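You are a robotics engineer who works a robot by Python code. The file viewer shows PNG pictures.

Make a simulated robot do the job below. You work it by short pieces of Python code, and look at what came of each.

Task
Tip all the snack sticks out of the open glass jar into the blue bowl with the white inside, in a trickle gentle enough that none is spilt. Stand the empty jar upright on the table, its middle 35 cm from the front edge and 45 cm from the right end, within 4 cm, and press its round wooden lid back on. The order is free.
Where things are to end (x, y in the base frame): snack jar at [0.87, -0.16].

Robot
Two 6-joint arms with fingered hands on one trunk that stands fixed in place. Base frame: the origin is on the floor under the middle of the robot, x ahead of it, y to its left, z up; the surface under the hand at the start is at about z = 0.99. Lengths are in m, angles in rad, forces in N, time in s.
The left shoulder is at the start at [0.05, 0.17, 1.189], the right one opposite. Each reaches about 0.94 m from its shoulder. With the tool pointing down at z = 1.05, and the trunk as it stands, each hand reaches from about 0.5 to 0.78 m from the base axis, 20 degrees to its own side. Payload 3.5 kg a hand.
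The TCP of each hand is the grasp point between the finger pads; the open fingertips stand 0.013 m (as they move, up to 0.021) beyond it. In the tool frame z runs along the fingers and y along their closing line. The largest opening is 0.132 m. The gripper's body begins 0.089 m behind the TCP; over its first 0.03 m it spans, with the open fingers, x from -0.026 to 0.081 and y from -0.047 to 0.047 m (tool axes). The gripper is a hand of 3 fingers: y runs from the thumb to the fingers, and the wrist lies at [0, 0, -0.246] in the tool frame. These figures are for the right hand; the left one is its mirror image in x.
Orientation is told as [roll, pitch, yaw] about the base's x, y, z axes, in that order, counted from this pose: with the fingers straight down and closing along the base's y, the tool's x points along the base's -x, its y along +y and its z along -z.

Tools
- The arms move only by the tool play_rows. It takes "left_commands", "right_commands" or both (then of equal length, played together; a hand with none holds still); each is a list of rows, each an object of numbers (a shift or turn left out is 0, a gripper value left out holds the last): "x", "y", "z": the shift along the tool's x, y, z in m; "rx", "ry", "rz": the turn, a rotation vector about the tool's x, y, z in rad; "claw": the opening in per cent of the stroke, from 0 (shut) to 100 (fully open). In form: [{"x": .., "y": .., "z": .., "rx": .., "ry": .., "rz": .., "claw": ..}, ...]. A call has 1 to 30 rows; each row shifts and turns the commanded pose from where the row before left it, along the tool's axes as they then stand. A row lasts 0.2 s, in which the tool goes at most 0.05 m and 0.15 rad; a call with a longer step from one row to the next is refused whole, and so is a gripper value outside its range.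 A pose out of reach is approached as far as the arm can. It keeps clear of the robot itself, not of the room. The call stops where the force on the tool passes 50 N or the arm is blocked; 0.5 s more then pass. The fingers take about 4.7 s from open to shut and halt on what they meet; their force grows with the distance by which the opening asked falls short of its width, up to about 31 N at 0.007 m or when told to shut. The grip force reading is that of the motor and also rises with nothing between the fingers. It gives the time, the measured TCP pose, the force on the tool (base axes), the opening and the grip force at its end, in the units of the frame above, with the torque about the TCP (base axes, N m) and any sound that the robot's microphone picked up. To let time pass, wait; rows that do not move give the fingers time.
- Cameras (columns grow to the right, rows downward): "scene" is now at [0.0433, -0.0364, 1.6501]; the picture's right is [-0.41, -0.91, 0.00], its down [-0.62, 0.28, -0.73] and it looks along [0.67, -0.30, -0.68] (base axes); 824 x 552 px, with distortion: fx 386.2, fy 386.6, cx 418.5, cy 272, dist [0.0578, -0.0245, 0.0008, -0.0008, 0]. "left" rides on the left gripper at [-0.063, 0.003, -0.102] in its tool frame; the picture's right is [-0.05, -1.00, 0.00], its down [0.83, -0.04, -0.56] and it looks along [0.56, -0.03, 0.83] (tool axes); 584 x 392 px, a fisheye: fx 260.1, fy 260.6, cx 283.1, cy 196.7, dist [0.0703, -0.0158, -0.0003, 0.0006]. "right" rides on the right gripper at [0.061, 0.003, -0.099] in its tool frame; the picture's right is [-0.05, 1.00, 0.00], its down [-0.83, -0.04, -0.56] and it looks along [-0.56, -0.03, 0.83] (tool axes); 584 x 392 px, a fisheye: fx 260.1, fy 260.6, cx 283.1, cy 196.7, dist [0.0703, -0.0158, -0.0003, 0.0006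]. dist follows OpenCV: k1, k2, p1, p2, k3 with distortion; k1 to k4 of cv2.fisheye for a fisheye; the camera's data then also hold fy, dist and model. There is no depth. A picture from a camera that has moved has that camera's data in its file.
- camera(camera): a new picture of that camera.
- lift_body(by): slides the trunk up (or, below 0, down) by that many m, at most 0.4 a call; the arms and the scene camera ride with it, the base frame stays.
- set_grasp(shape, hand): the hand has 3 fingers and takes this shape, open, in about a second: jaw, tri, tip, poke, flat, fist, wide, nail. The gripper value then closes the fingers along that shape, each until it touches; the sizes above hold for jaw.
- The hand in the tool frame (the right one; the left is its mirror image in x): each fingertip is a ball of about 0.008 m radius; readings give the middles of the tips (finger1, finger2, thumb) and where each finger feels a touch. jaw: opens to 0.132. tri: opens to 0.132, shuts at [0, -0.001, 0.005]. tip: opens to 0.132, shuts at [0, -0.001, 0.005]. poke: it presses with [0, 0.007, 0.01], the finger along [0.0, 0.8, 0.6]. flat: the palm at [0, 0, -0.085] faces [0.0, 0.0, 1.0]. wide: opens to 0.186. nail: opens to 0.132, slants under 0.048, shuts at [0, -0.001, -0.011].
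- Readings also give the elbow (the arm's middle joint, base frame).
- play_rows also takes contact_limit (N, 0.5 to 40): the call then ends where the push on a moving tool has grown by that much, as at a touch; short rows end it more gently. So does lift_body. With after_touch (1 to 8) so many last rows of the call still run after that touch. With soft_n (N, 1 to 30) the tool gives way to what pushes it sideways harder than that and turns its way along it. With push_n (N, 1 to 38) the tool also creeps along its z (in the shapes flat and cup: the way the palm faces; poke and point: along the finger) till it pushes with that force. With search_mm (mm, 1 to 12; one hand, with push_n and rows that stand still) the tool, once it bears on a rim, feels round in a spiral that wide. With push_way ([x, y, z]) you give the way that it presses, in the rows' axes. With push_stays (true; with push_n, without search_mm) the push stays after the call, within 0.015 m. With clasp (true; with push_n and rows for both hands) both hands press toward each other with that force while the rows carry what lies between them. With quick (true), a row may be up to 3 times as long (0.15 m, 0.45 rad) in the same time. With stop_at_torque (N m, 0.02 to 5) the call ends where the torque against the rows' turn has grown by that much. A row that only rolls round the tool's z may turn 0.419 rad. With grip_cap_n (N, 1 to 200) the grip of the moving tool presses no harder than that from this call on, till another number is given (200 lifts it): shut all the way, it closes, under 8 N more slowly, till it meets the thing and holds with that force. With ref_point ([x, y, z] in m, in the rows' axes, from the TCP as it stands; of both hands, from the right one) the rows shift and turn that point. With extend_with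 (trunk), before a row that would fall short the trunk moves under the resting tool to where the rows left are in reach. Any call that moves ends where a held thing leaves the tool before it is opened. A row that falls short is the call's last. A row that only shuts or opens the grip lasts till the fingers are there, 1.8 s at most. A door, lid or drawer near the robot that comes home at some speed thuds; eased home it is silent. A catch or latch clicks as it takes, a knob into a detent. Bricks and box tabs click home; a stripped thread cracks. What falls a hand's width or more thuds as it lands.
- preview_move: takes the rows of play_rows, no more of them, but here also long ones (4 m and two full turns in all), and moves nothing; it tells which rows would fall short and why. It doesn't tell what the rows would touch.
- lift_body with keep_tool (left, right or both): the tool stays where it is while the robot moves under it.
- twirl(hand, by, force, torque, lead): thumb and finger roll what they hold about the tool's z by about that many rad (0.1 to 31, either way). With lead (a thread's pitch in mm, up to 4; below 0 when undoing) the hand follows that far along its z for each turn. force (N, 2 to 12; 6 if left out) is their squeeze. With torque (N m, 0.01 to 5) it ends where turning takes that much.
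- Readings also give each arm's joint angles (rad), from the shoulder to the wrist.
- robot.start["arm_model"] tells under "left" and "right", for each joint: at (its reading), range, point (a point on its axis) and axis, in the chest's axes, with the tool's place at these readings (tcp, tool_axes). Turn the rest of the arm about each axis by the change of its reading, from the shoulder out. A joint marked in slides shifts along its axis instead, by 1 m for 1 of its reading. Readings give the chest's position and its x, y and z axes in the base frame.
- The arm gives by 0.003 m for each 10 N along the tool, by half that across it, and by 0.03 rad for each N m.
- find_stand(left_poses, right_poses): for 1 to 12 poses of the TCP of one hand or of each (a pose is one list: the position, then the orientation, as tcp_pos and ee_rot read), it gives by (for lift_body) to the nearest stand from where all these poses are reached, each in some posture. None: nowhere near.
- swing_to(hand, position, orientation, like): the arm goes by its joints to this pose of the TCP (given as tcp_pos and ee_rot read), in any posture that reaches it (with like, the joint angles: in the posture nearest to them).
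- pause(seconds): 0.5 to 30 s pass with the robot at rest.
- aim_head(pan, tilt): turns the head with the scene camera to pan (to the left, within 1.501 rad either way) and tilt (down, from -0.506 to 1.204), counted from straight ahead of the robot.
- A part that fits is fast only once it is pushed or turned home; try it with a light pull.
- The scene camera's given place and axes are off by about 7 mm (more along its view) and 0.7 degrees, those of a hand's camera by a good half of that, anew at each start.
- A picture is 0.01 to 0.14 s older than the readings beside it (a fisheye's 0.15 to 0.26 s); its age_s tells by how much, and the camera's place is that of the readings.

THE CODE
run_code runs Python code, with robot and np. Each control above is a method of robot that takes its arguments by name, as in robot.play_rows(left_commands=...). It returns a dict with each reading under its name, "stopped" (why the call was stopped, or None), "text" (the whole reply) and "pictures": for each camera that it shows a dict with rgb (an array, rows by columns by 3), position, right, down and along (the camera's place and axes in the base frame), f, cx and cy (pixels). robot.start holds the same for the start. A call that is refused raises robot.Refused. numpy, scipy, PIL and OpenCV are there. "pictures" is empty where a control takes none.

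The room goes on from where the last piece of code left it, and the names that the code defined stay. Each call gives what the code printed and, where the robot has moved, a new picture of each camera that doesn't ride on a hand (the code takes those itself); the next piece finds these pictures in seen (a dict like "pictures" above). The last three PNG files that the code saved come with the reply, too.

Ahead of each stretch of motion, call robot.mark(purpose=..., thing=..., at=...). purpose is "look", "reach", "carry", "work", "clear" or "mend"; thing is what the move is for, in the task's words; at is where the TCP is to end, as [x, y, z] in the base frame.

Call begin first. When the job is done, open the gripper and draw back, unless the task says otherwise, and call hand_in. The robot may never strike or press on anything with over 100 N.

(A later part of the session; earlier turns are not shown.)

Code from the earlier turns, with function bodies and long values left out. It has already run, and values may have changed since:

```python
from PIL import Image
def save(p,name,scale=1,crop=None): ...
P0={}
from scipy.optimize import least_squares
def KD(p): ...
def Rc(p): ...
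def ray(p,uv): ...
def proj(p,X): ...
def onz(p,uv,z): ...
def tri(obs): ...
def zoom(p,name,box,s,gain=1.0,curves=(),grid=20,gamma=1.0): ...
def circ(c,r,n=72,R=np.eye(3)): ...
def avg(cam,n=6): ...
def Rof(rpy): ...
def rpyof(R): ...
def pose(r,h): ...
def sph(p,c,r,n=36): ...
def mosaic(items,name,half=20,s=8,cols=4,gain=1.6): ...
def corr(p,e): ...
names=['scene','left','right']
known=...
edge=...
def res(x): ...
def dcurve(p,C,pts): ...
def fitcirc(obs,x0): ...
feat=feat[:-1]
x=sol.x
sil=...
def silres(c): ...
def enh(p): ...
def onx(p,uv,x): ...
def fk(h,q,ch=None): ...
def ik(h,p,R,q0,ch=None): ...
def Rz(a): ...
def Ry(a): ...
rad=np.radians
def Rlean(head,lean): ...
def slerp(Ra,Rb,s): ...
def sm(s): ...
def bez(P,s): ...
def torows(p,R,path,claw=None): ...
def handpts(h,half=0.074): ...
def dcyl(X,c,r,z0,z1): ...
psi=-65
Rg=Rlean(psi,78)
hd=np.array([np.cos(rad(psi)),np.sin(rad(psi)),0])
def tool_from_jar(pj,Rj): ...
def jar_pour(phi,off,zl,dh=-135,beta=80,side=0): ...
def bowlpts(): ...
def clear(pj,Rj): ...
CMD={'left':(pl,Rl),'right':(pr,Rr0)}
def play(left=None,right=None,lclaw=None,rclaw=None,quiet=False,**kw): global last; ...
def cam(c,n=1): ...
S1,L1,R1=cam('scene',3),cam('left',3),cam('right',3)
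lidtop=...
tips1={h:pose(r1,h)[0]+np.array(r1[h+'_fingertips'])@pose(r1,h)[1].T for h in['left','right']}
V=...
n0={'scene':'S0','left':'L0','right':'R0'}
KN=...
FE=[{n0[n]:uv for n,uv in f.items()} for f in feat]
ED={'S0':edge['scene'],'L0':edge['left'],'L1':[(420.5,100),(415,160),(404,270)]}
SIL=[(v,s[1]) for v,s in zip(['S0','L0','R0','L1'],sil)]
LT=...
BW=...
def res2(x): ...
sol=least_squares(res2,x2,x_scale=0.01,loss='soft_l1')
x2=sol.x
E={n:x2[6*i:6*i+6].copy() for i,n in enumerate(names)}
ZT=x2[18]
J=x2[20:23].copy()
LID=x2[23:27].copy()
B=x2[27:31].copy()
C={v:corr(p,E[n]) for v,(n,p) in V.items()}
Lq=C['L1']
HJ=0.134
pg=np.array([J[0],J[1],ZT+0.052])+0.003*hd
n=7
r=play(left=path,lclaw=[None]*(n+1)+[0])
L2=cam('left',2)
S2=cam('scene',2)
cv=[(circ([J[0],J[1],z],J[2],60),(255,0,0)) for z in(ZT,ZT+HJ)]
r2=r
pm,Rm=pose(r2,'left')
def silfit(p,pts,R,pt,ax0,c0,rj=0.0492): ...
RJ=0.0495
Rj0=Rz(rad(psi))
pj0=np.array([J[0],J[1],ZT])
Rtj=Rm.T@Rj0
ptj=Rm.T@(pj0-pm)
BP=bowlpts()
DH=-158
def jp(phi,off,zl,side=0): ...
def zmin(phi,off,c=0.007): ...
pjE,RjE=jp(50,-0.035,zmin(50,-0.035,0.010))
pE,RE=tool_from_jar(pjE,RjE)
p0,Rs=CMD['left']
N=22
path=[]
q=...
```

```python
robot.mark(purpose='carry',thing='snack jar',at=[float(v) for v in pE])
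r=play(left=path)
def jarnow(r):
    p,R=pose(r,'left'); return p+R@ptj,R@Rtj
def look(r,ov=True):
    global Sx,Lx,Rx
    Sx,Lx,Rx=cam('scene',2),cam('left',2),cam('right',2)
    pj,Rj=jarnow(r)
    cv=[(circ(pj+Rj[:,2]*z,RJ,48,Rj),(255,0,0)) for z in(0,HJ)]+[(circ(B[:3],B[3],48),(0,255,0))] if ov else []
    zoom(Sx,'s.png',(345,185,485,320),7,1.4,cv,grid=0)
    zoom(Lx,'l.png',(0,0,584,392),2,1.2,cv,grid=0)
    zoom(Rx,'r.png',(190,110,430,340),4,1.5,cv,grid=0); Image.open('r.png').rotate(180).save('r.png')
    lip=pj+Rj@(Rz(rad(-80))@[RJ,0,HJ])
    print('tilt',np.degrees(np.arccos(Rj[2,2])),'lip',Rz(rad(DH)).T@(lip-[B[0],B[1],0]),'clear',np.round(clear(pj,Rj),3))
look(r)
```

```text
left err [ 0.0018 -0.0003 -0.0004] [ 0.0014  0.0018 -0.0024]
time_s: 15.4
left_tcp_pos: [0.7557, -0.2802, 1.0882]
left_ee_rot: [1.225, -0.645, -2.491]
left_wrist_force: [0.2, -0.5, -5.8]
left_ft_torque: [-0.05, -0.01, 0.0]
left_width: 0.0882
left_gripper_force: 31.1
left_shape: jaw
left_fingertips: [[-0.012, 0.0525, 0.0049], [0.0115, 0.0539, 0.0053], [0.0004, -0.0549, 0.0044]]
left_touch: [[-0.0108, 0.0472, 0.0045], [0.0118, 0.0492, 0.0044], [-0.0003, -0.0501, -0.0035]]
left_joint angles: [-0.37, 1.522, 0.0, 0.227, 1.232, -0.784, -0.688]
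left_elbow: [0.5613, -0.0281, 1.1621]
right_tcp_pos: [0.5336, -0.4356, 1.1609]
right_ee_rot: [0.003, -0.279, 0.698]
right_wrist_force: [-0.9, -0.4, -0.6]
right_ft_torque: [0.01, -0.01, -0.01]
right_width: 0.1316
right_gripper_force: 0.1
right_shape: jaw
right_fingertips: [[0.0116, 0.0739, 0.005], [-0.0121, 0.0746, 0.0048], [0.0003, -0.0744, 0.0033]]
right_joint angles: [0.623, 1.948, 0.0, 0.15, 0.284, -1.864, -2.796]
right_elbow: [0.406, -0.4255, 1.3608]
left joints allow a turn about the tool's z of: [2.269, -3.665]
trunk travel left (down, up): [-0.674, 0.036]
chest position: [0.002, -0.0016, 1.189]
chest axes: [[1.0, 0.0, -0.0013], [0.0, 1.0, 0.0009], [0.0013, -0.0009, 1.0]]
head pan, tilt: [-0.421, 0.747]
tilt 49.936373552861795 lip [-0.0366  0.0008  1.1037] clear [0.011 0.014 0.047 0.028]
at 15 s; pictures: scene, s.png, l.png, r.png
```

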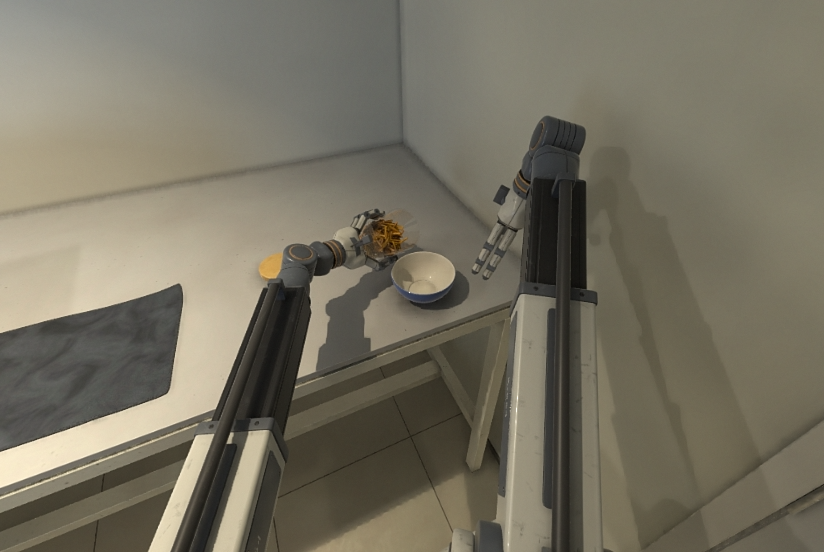

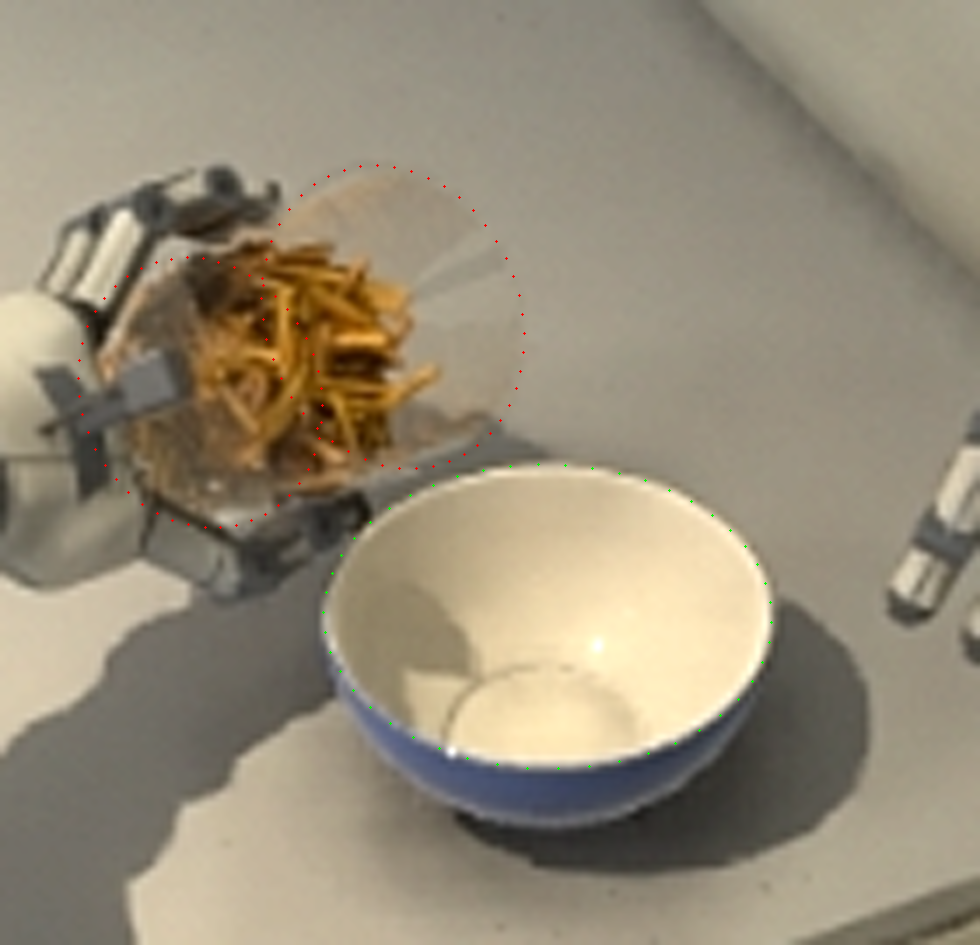

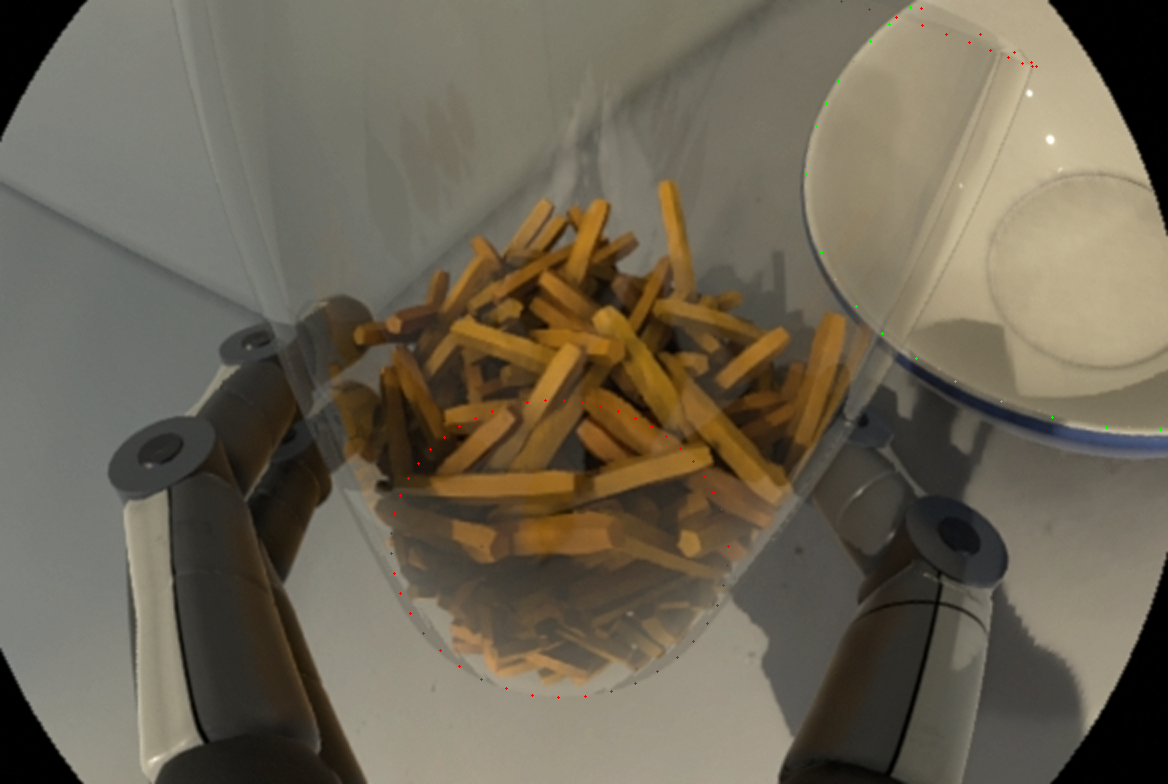

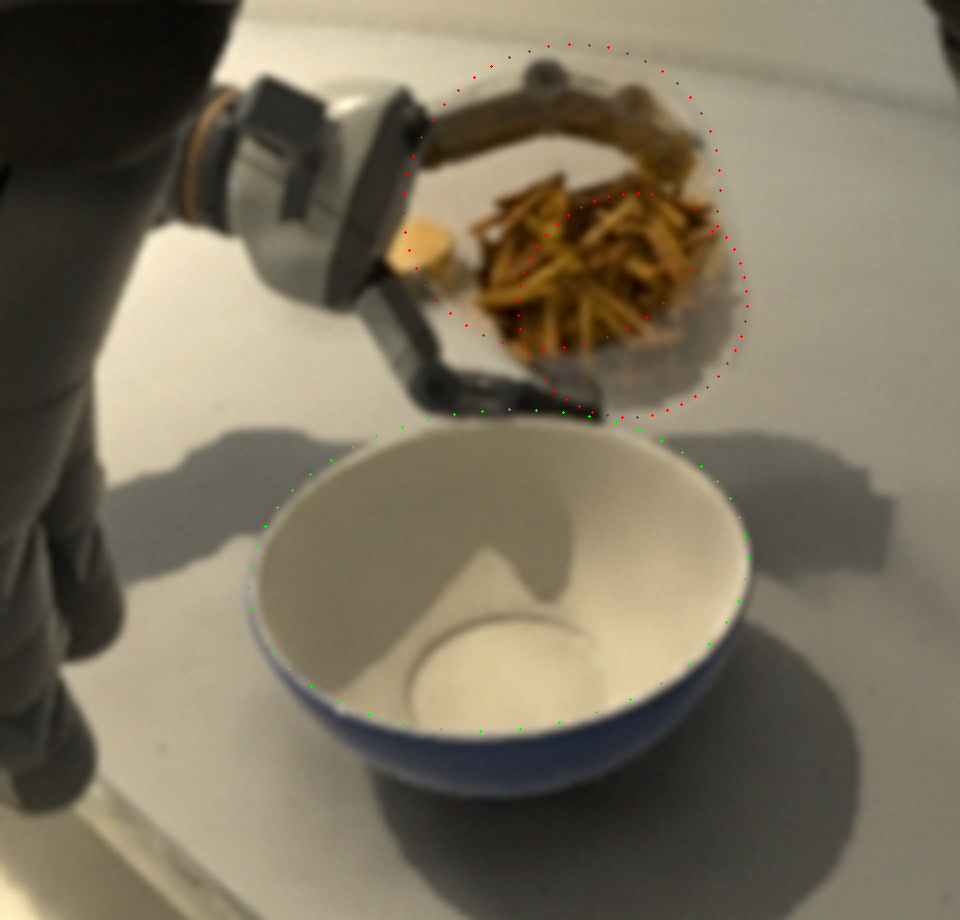

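```python
ST=dict(phi=50,off=-0.035,c=0.010,z=zmin(50,-0.035,0.010),side=0)
def pour(phi,off,n,c=0.007,z=None,side=None,ease=True):
    path=[]; side=ST['side'] if side is None else side
    for s in np.arange(1,n+1)/n:
        e=0.5*s+0.5*sm(s) if ease else s
        f=ST['phi']+(phi-ST['phi'])*e; o=ST['off']+(off-ST['off'])*e; cc=ST['c']+(c-ST['c'])*e; sd=ST['side']+(side-ST['side'])*e
        zz=zmin(f,o,cc)
        if z is not None: zz=max(zz,ST['z']+(z-ST['z'])*e)
        pj,Rj=jp(f,o,zz,sd); cl=clear(pj,Rj); assert cl[0]>0.003 and cl[1]>0.008,cl
        path.append(tool_from_jar(pj,Rj))
    robot.mark(purpose='work',thing='snack sticks',at=[float(v) for v in path[-1][0]])
    r=play(left=path,quiet=True); ST.update(phi=phi,off=off,c=c,z=zz,side=side)
    print(r['time_s'],r['left_wrist_force'],r['left_ft_torque'],r['left_width'],r['left_joint angles'],[l for l in r['text'].split('\n') if 'sound' in l or 'heard' in l])
    return r
r=pour(85,-0.031,18); look(r)
```

```text
left err [ 0.0016 -0.0011  0.0001] [0.0003 0.0015 0.0025]
19.5 [-0.8, -0.3, -5.3] [-0.04, -0.01, -0.01] 0.0877 [-0.426, 1.522, 0.0, 0.194, 1.29, -0.567, -1.307] []
tilt 84.92507839693313 lip [-0.032   0.0018  1.0692] clear [0.007 0.028 0.056 0.068]
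at 20 s; pictures: scene, s.png, l.png, r.png
```

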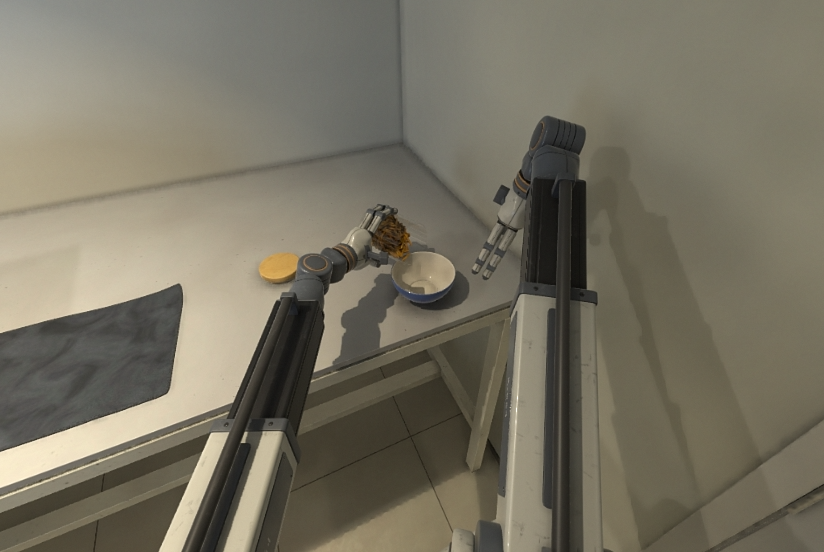

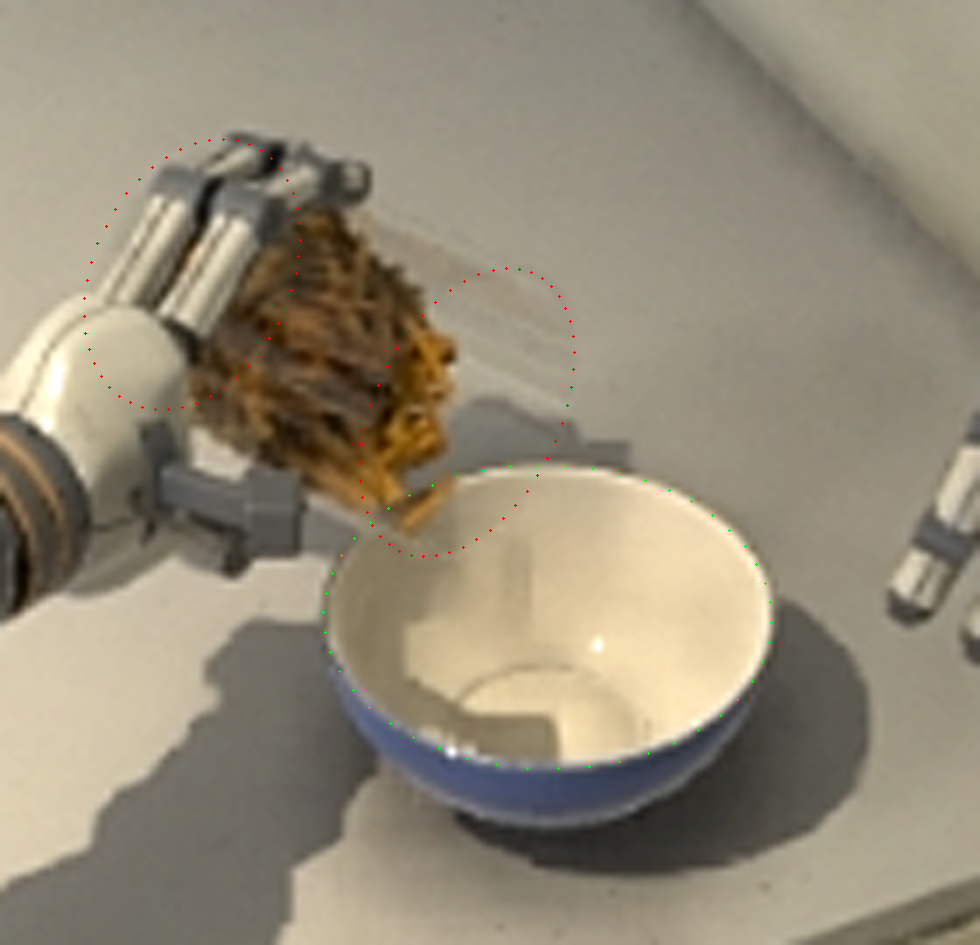

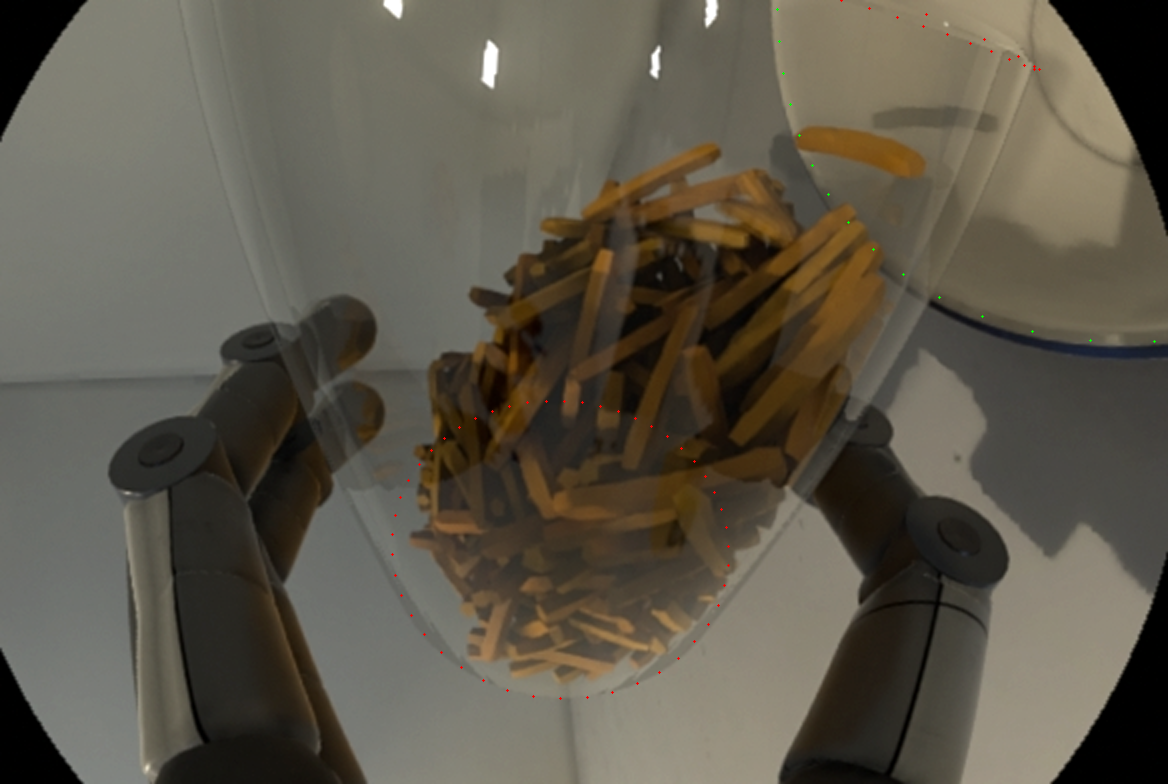

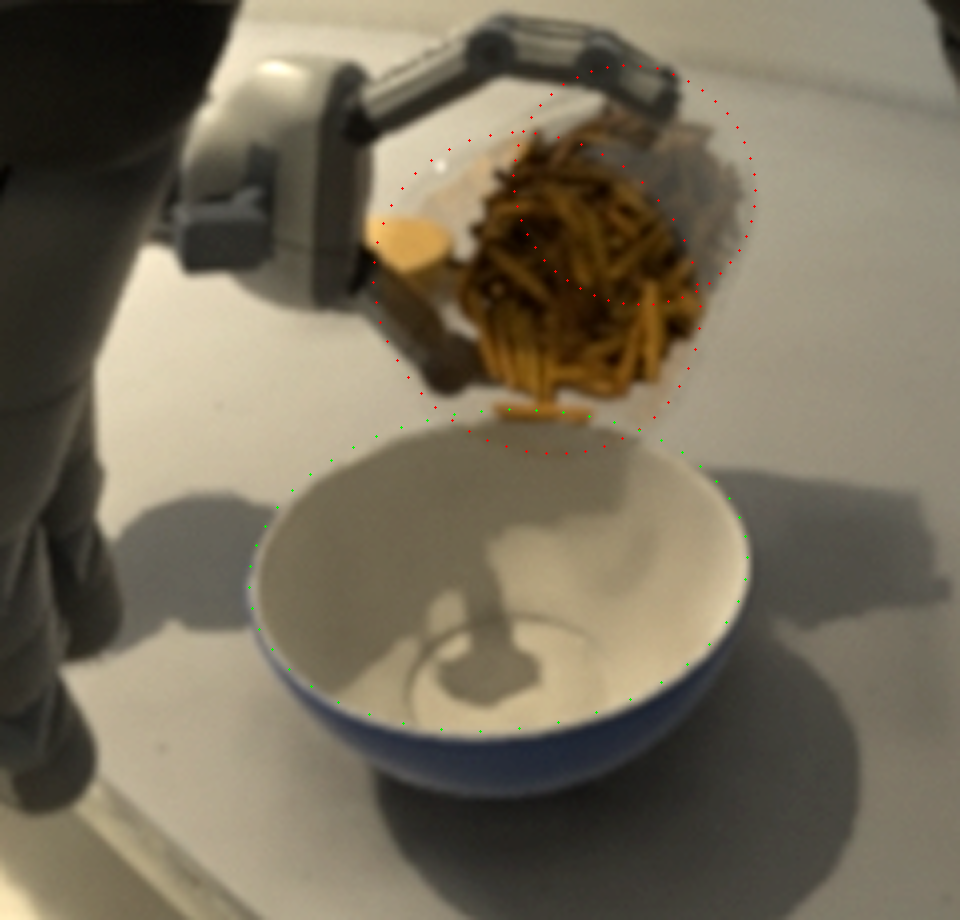

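```python
r=pour(97,-0.028,16,side=-0.001); look(r)
```

```text
left err [0.0011 0.     0.0008] [0.0025 0.0027 0.0028]
23.3 [0.4, -0.1, -5.4] [-0.02, -0.01, 0.01] 0.0876 [-0.452, 1.515, 0.0, 0.178, 1.37, -0.499, -1.574] []
tilt 96.91235071055175 lip [-0.0289 -0.0006  1.0605] clear [0.007 0.027 0.065 0.087]
at 24 s; pictures: scene, s.png, l.png, r.png
```

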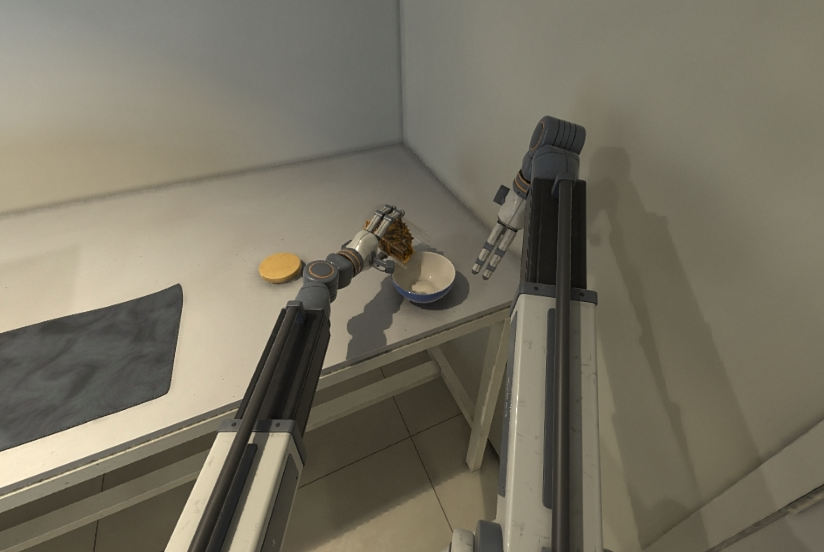

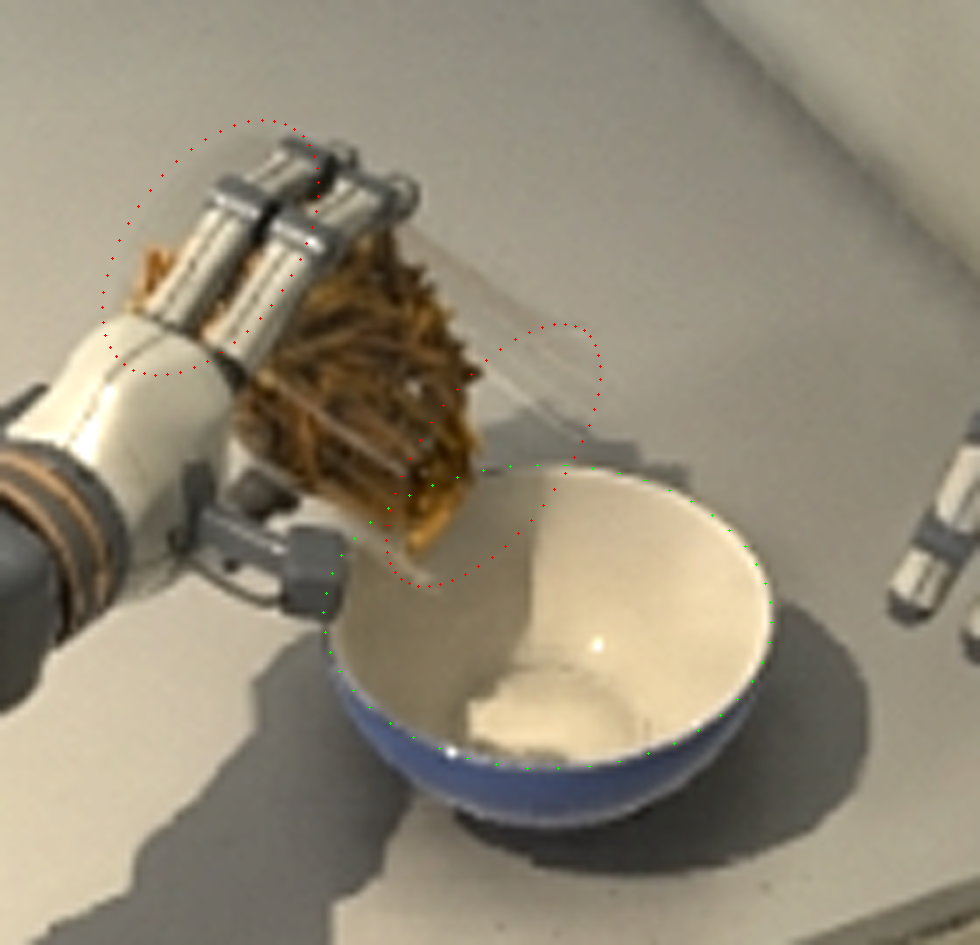

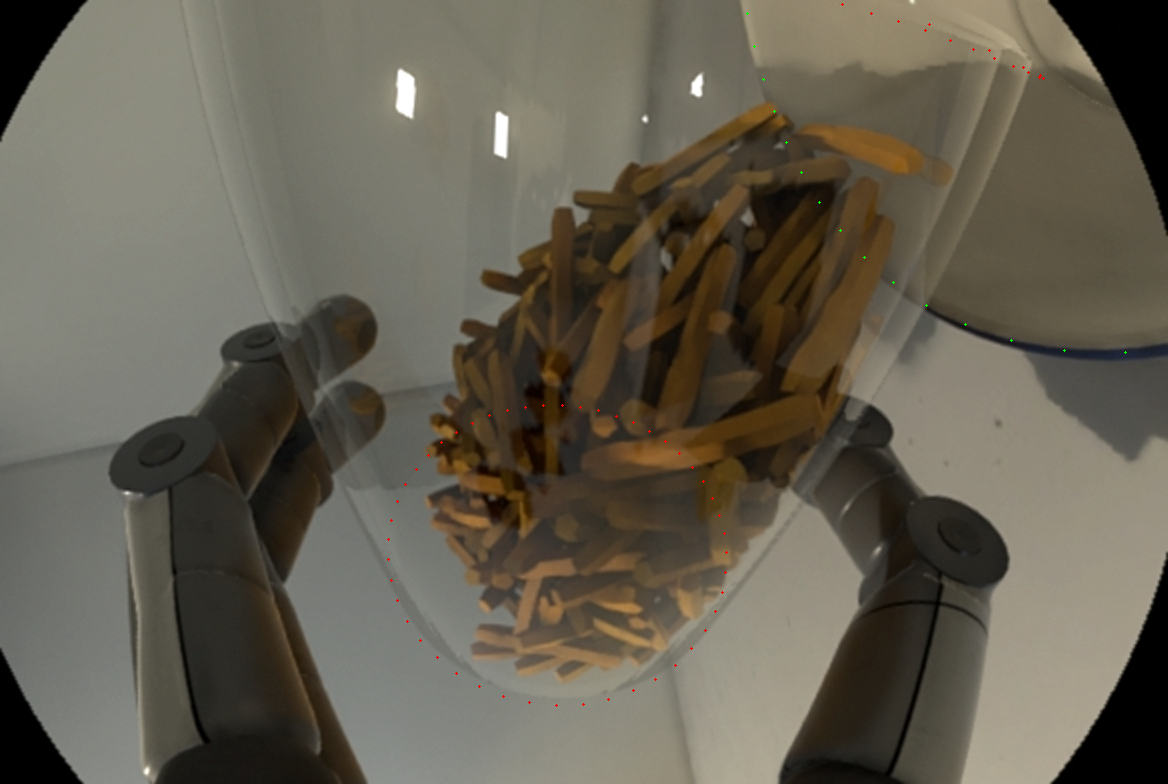

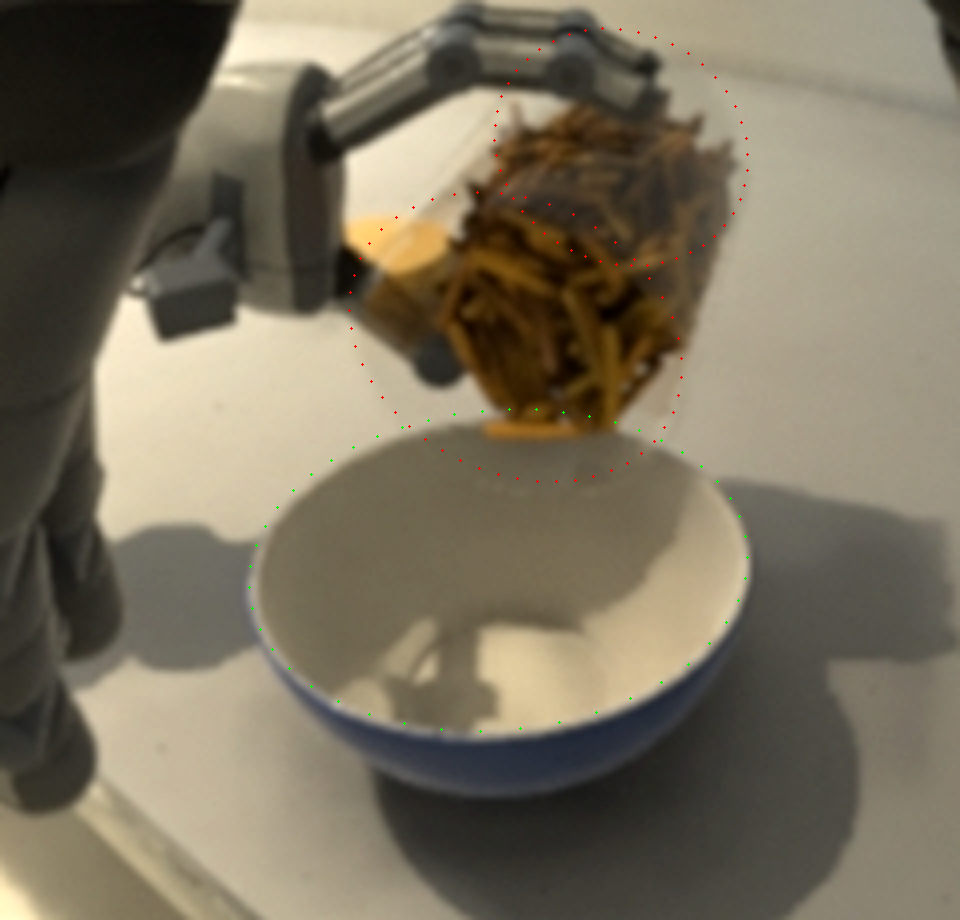

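```python
r=pour(105,-0.028,14); look(r)
```

```text
left err [ 0.0018 -0.0017  0.0014] [-0.0025 -0.0004  0.0037]
26.9 [0.2, -0.8, -4.5] [0.02, -0.04, 0.0] 0.0876 [-0.469, 1.504, 0.0, 0.169, 1.464, -0.457, -1.798] []
tilt 104.96712864235548 lip [-0.029   0.0017  1.0544] clear [0.008 0.025 0.07  0.1  ]
at 27 s; pictures: scene, s.png, l.png, r.png
```

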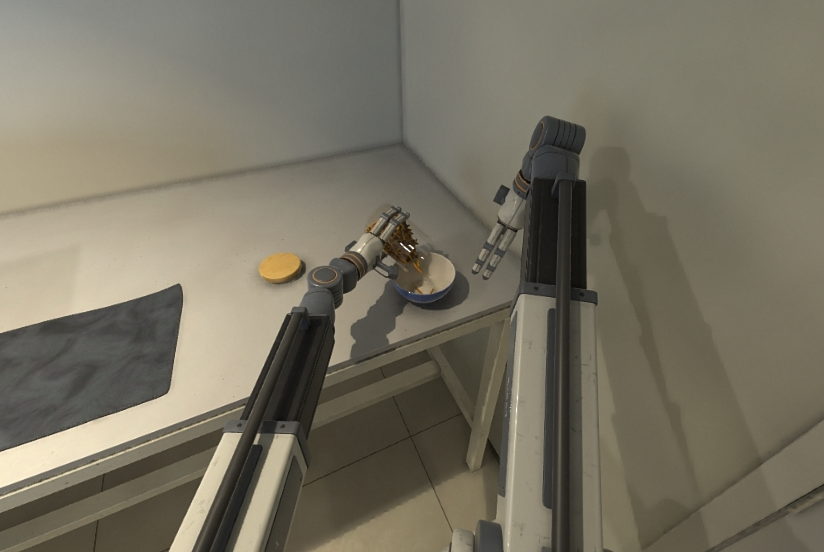

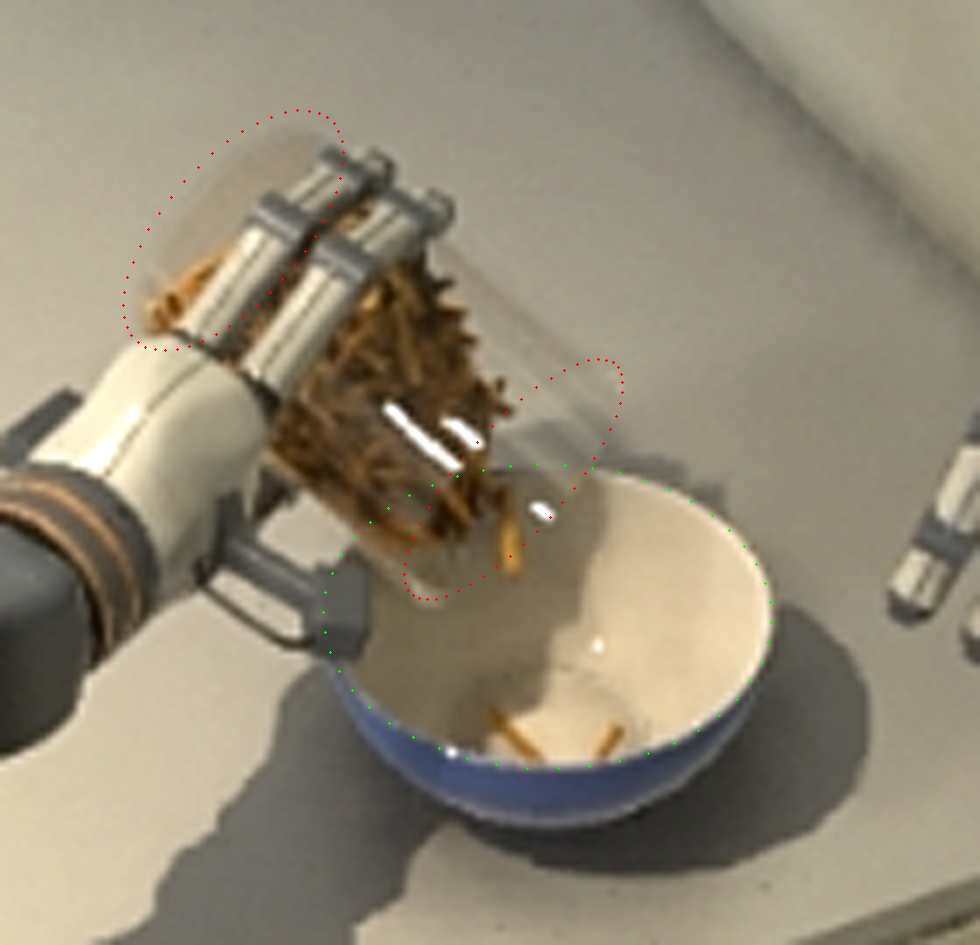

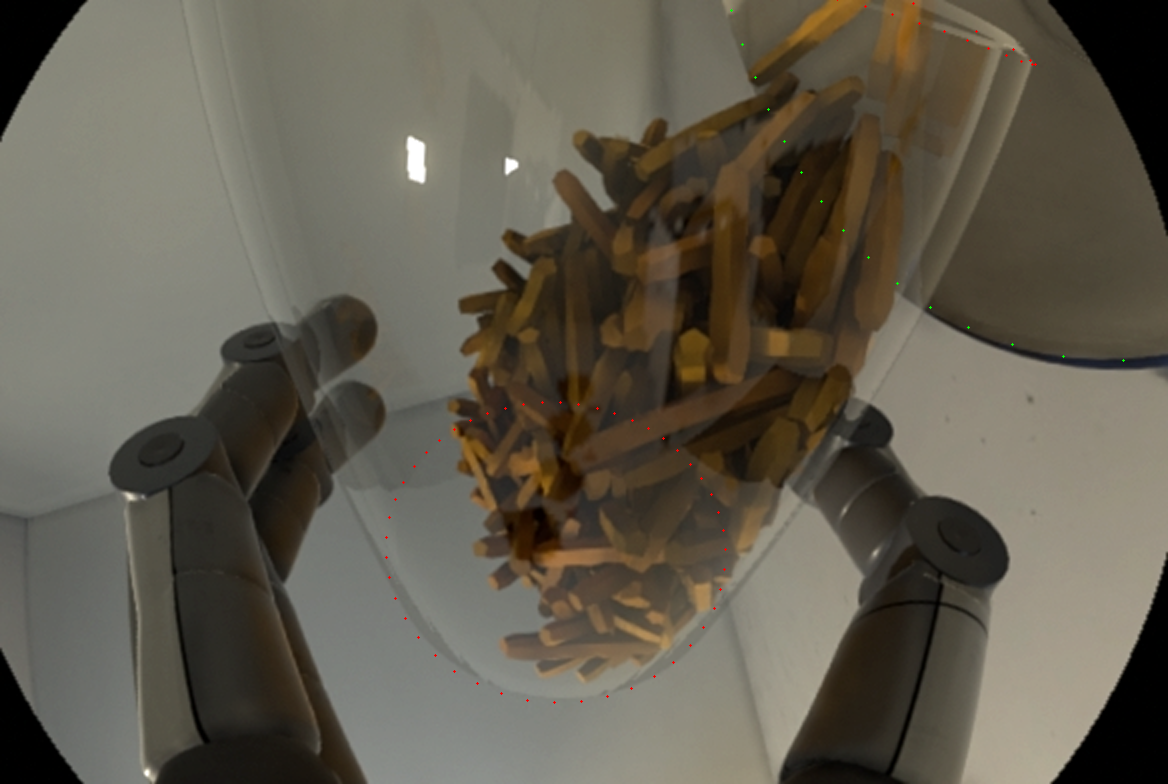

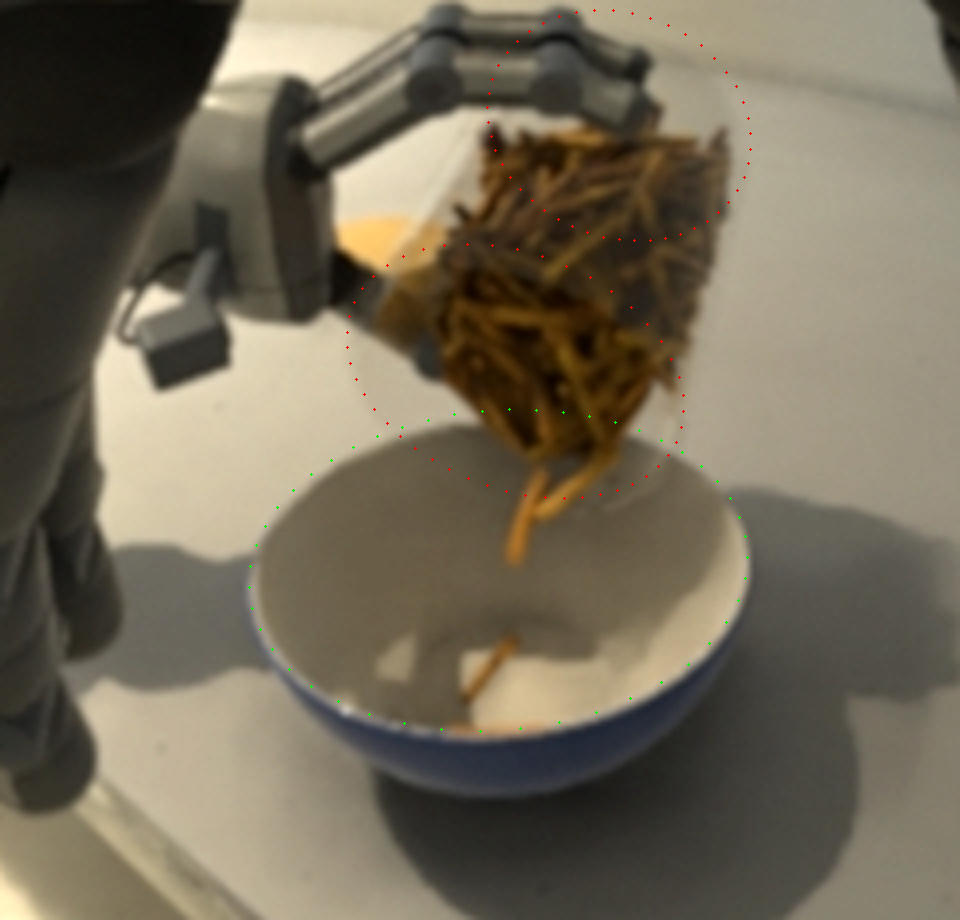

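```python
r=pour(109,-0.029,14,c=0.006); look(r)
```

```text
left err [0.0018 0.0006 0.0005] [-0.0016  0.0089  0.0035]
30.1 [-0.1, -0.4, -5.2] [0.01, -0.02, -0.01] 0.0873 [-0.476, 1.499, 0.0, 0.166, 1.503, -0.443, -1.895] []
tilt 108.49550934697197 lip [-0.0302 -0.0008  1.0501] clear [0.006 0.019 0.071 0.103]
at 30 s; pictures: scene, s.png, l.png, r.png
```

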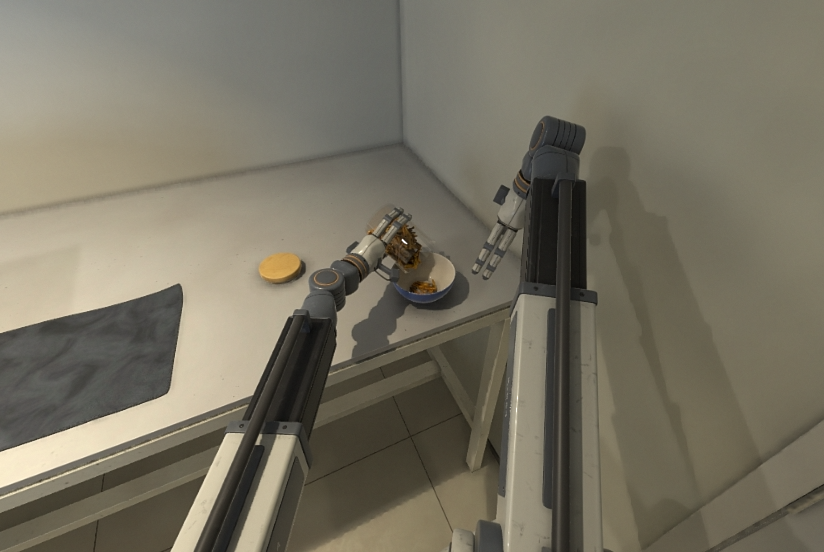

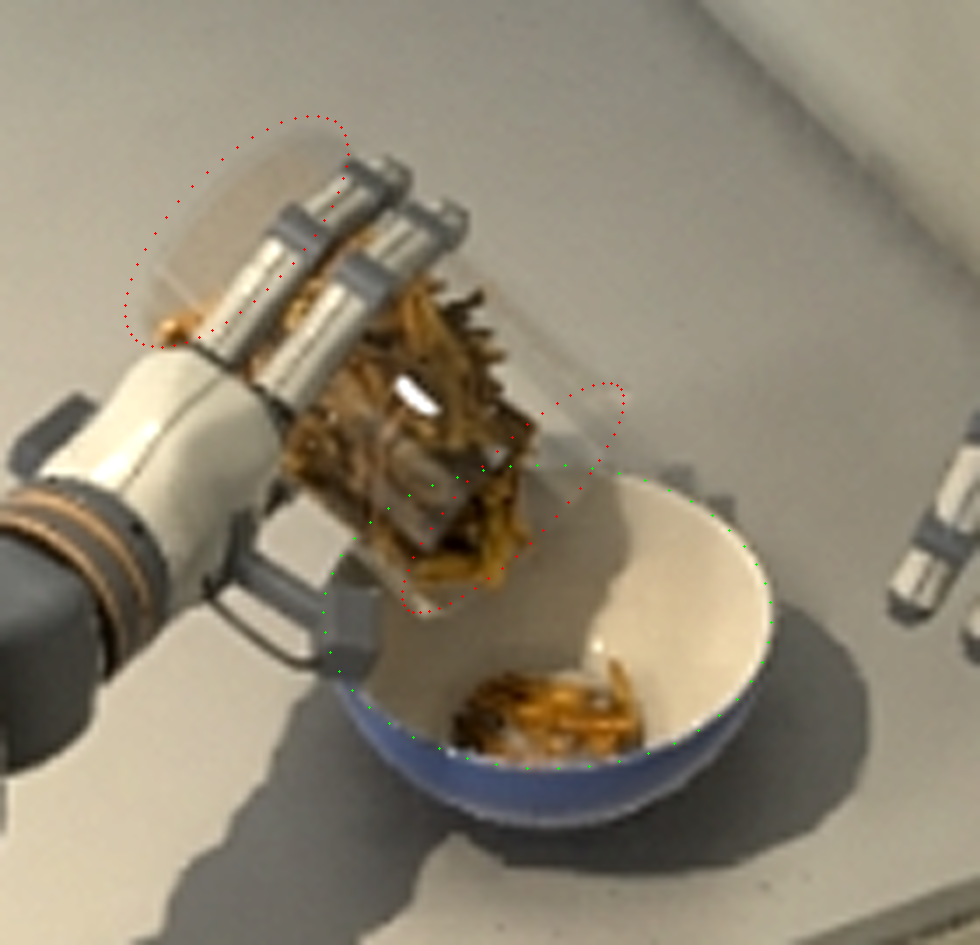

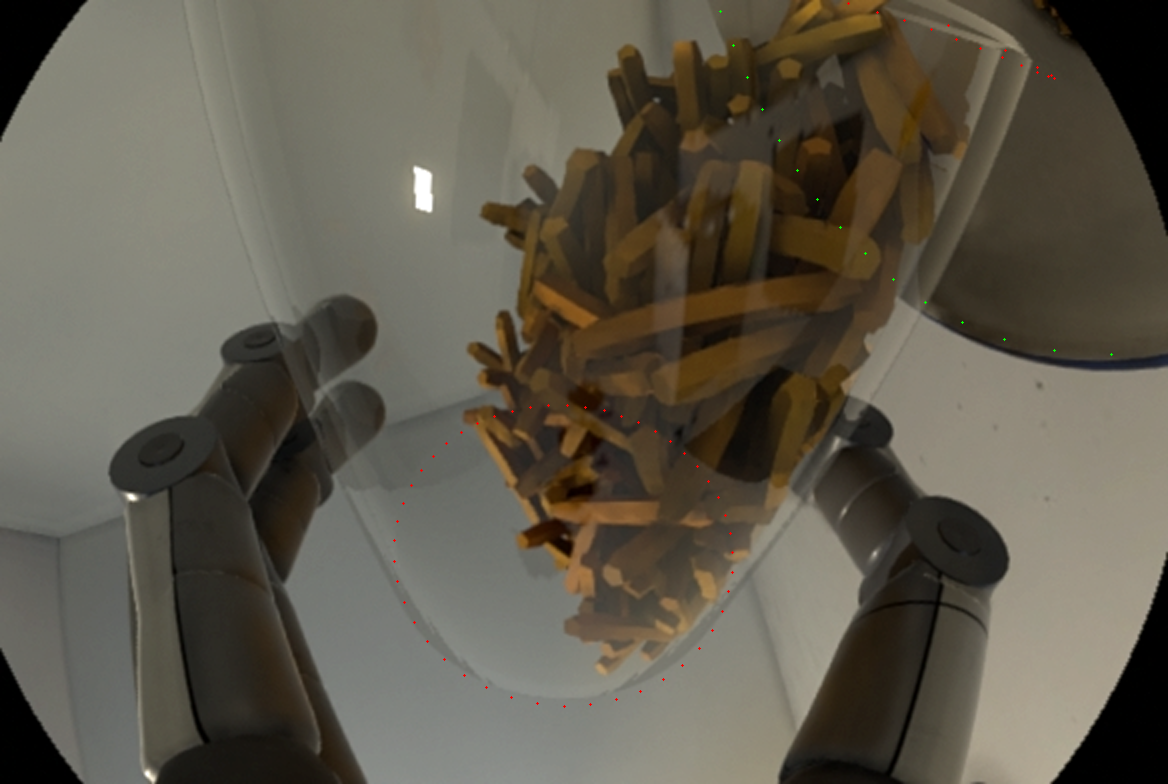

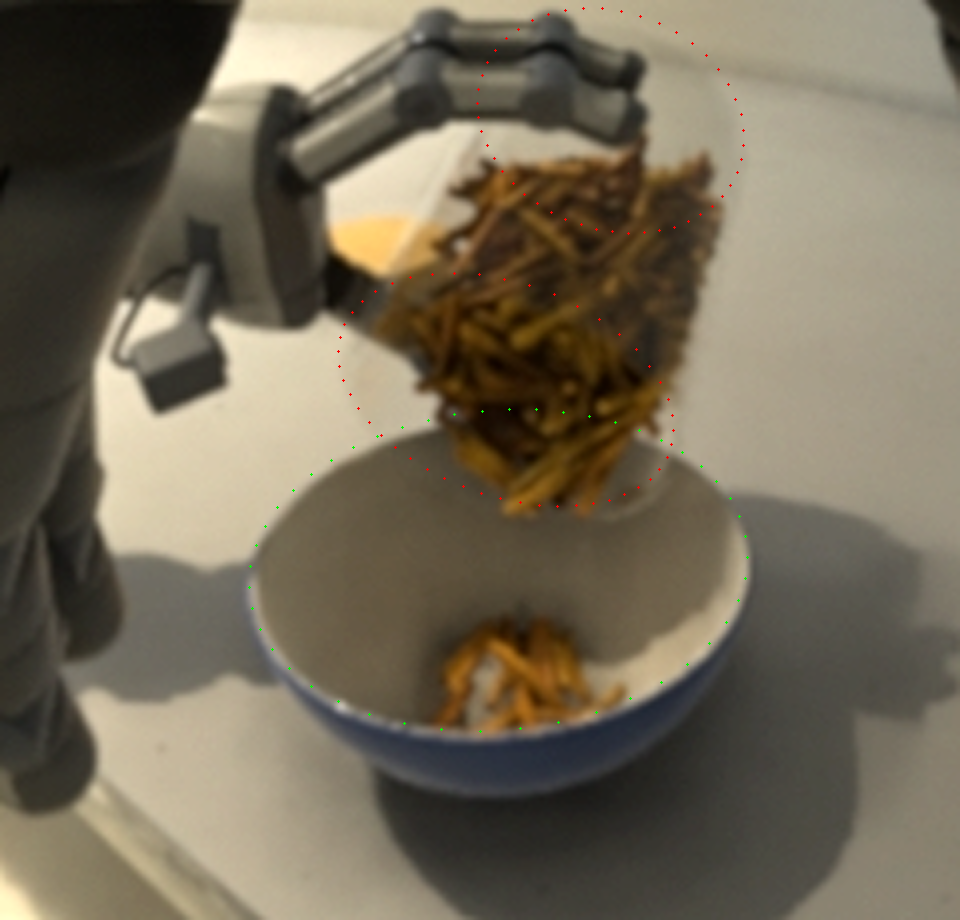

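```python
r=pour(111.5,-0.029,12,c=0.006); look(r,False)
```

```text
left err [ 0.0015 -0.0013  0.0017] [ 0.0004 -0.0026  0.0036]
32.8 [-0.3, -0.6, -4.2] [-0.01, -0.05, -0.02] 0.0873 [-0.482, 1.494, 0.0, 0.164, 1.55, -0.433, -1.991] []
tilt 111.64635196645871 lip [-0.0301  0.001   1.0486] clear [0.007 0.016 0.073 0.109]
at 33 s; pictures: scene, s.png, l.png, r.png
```

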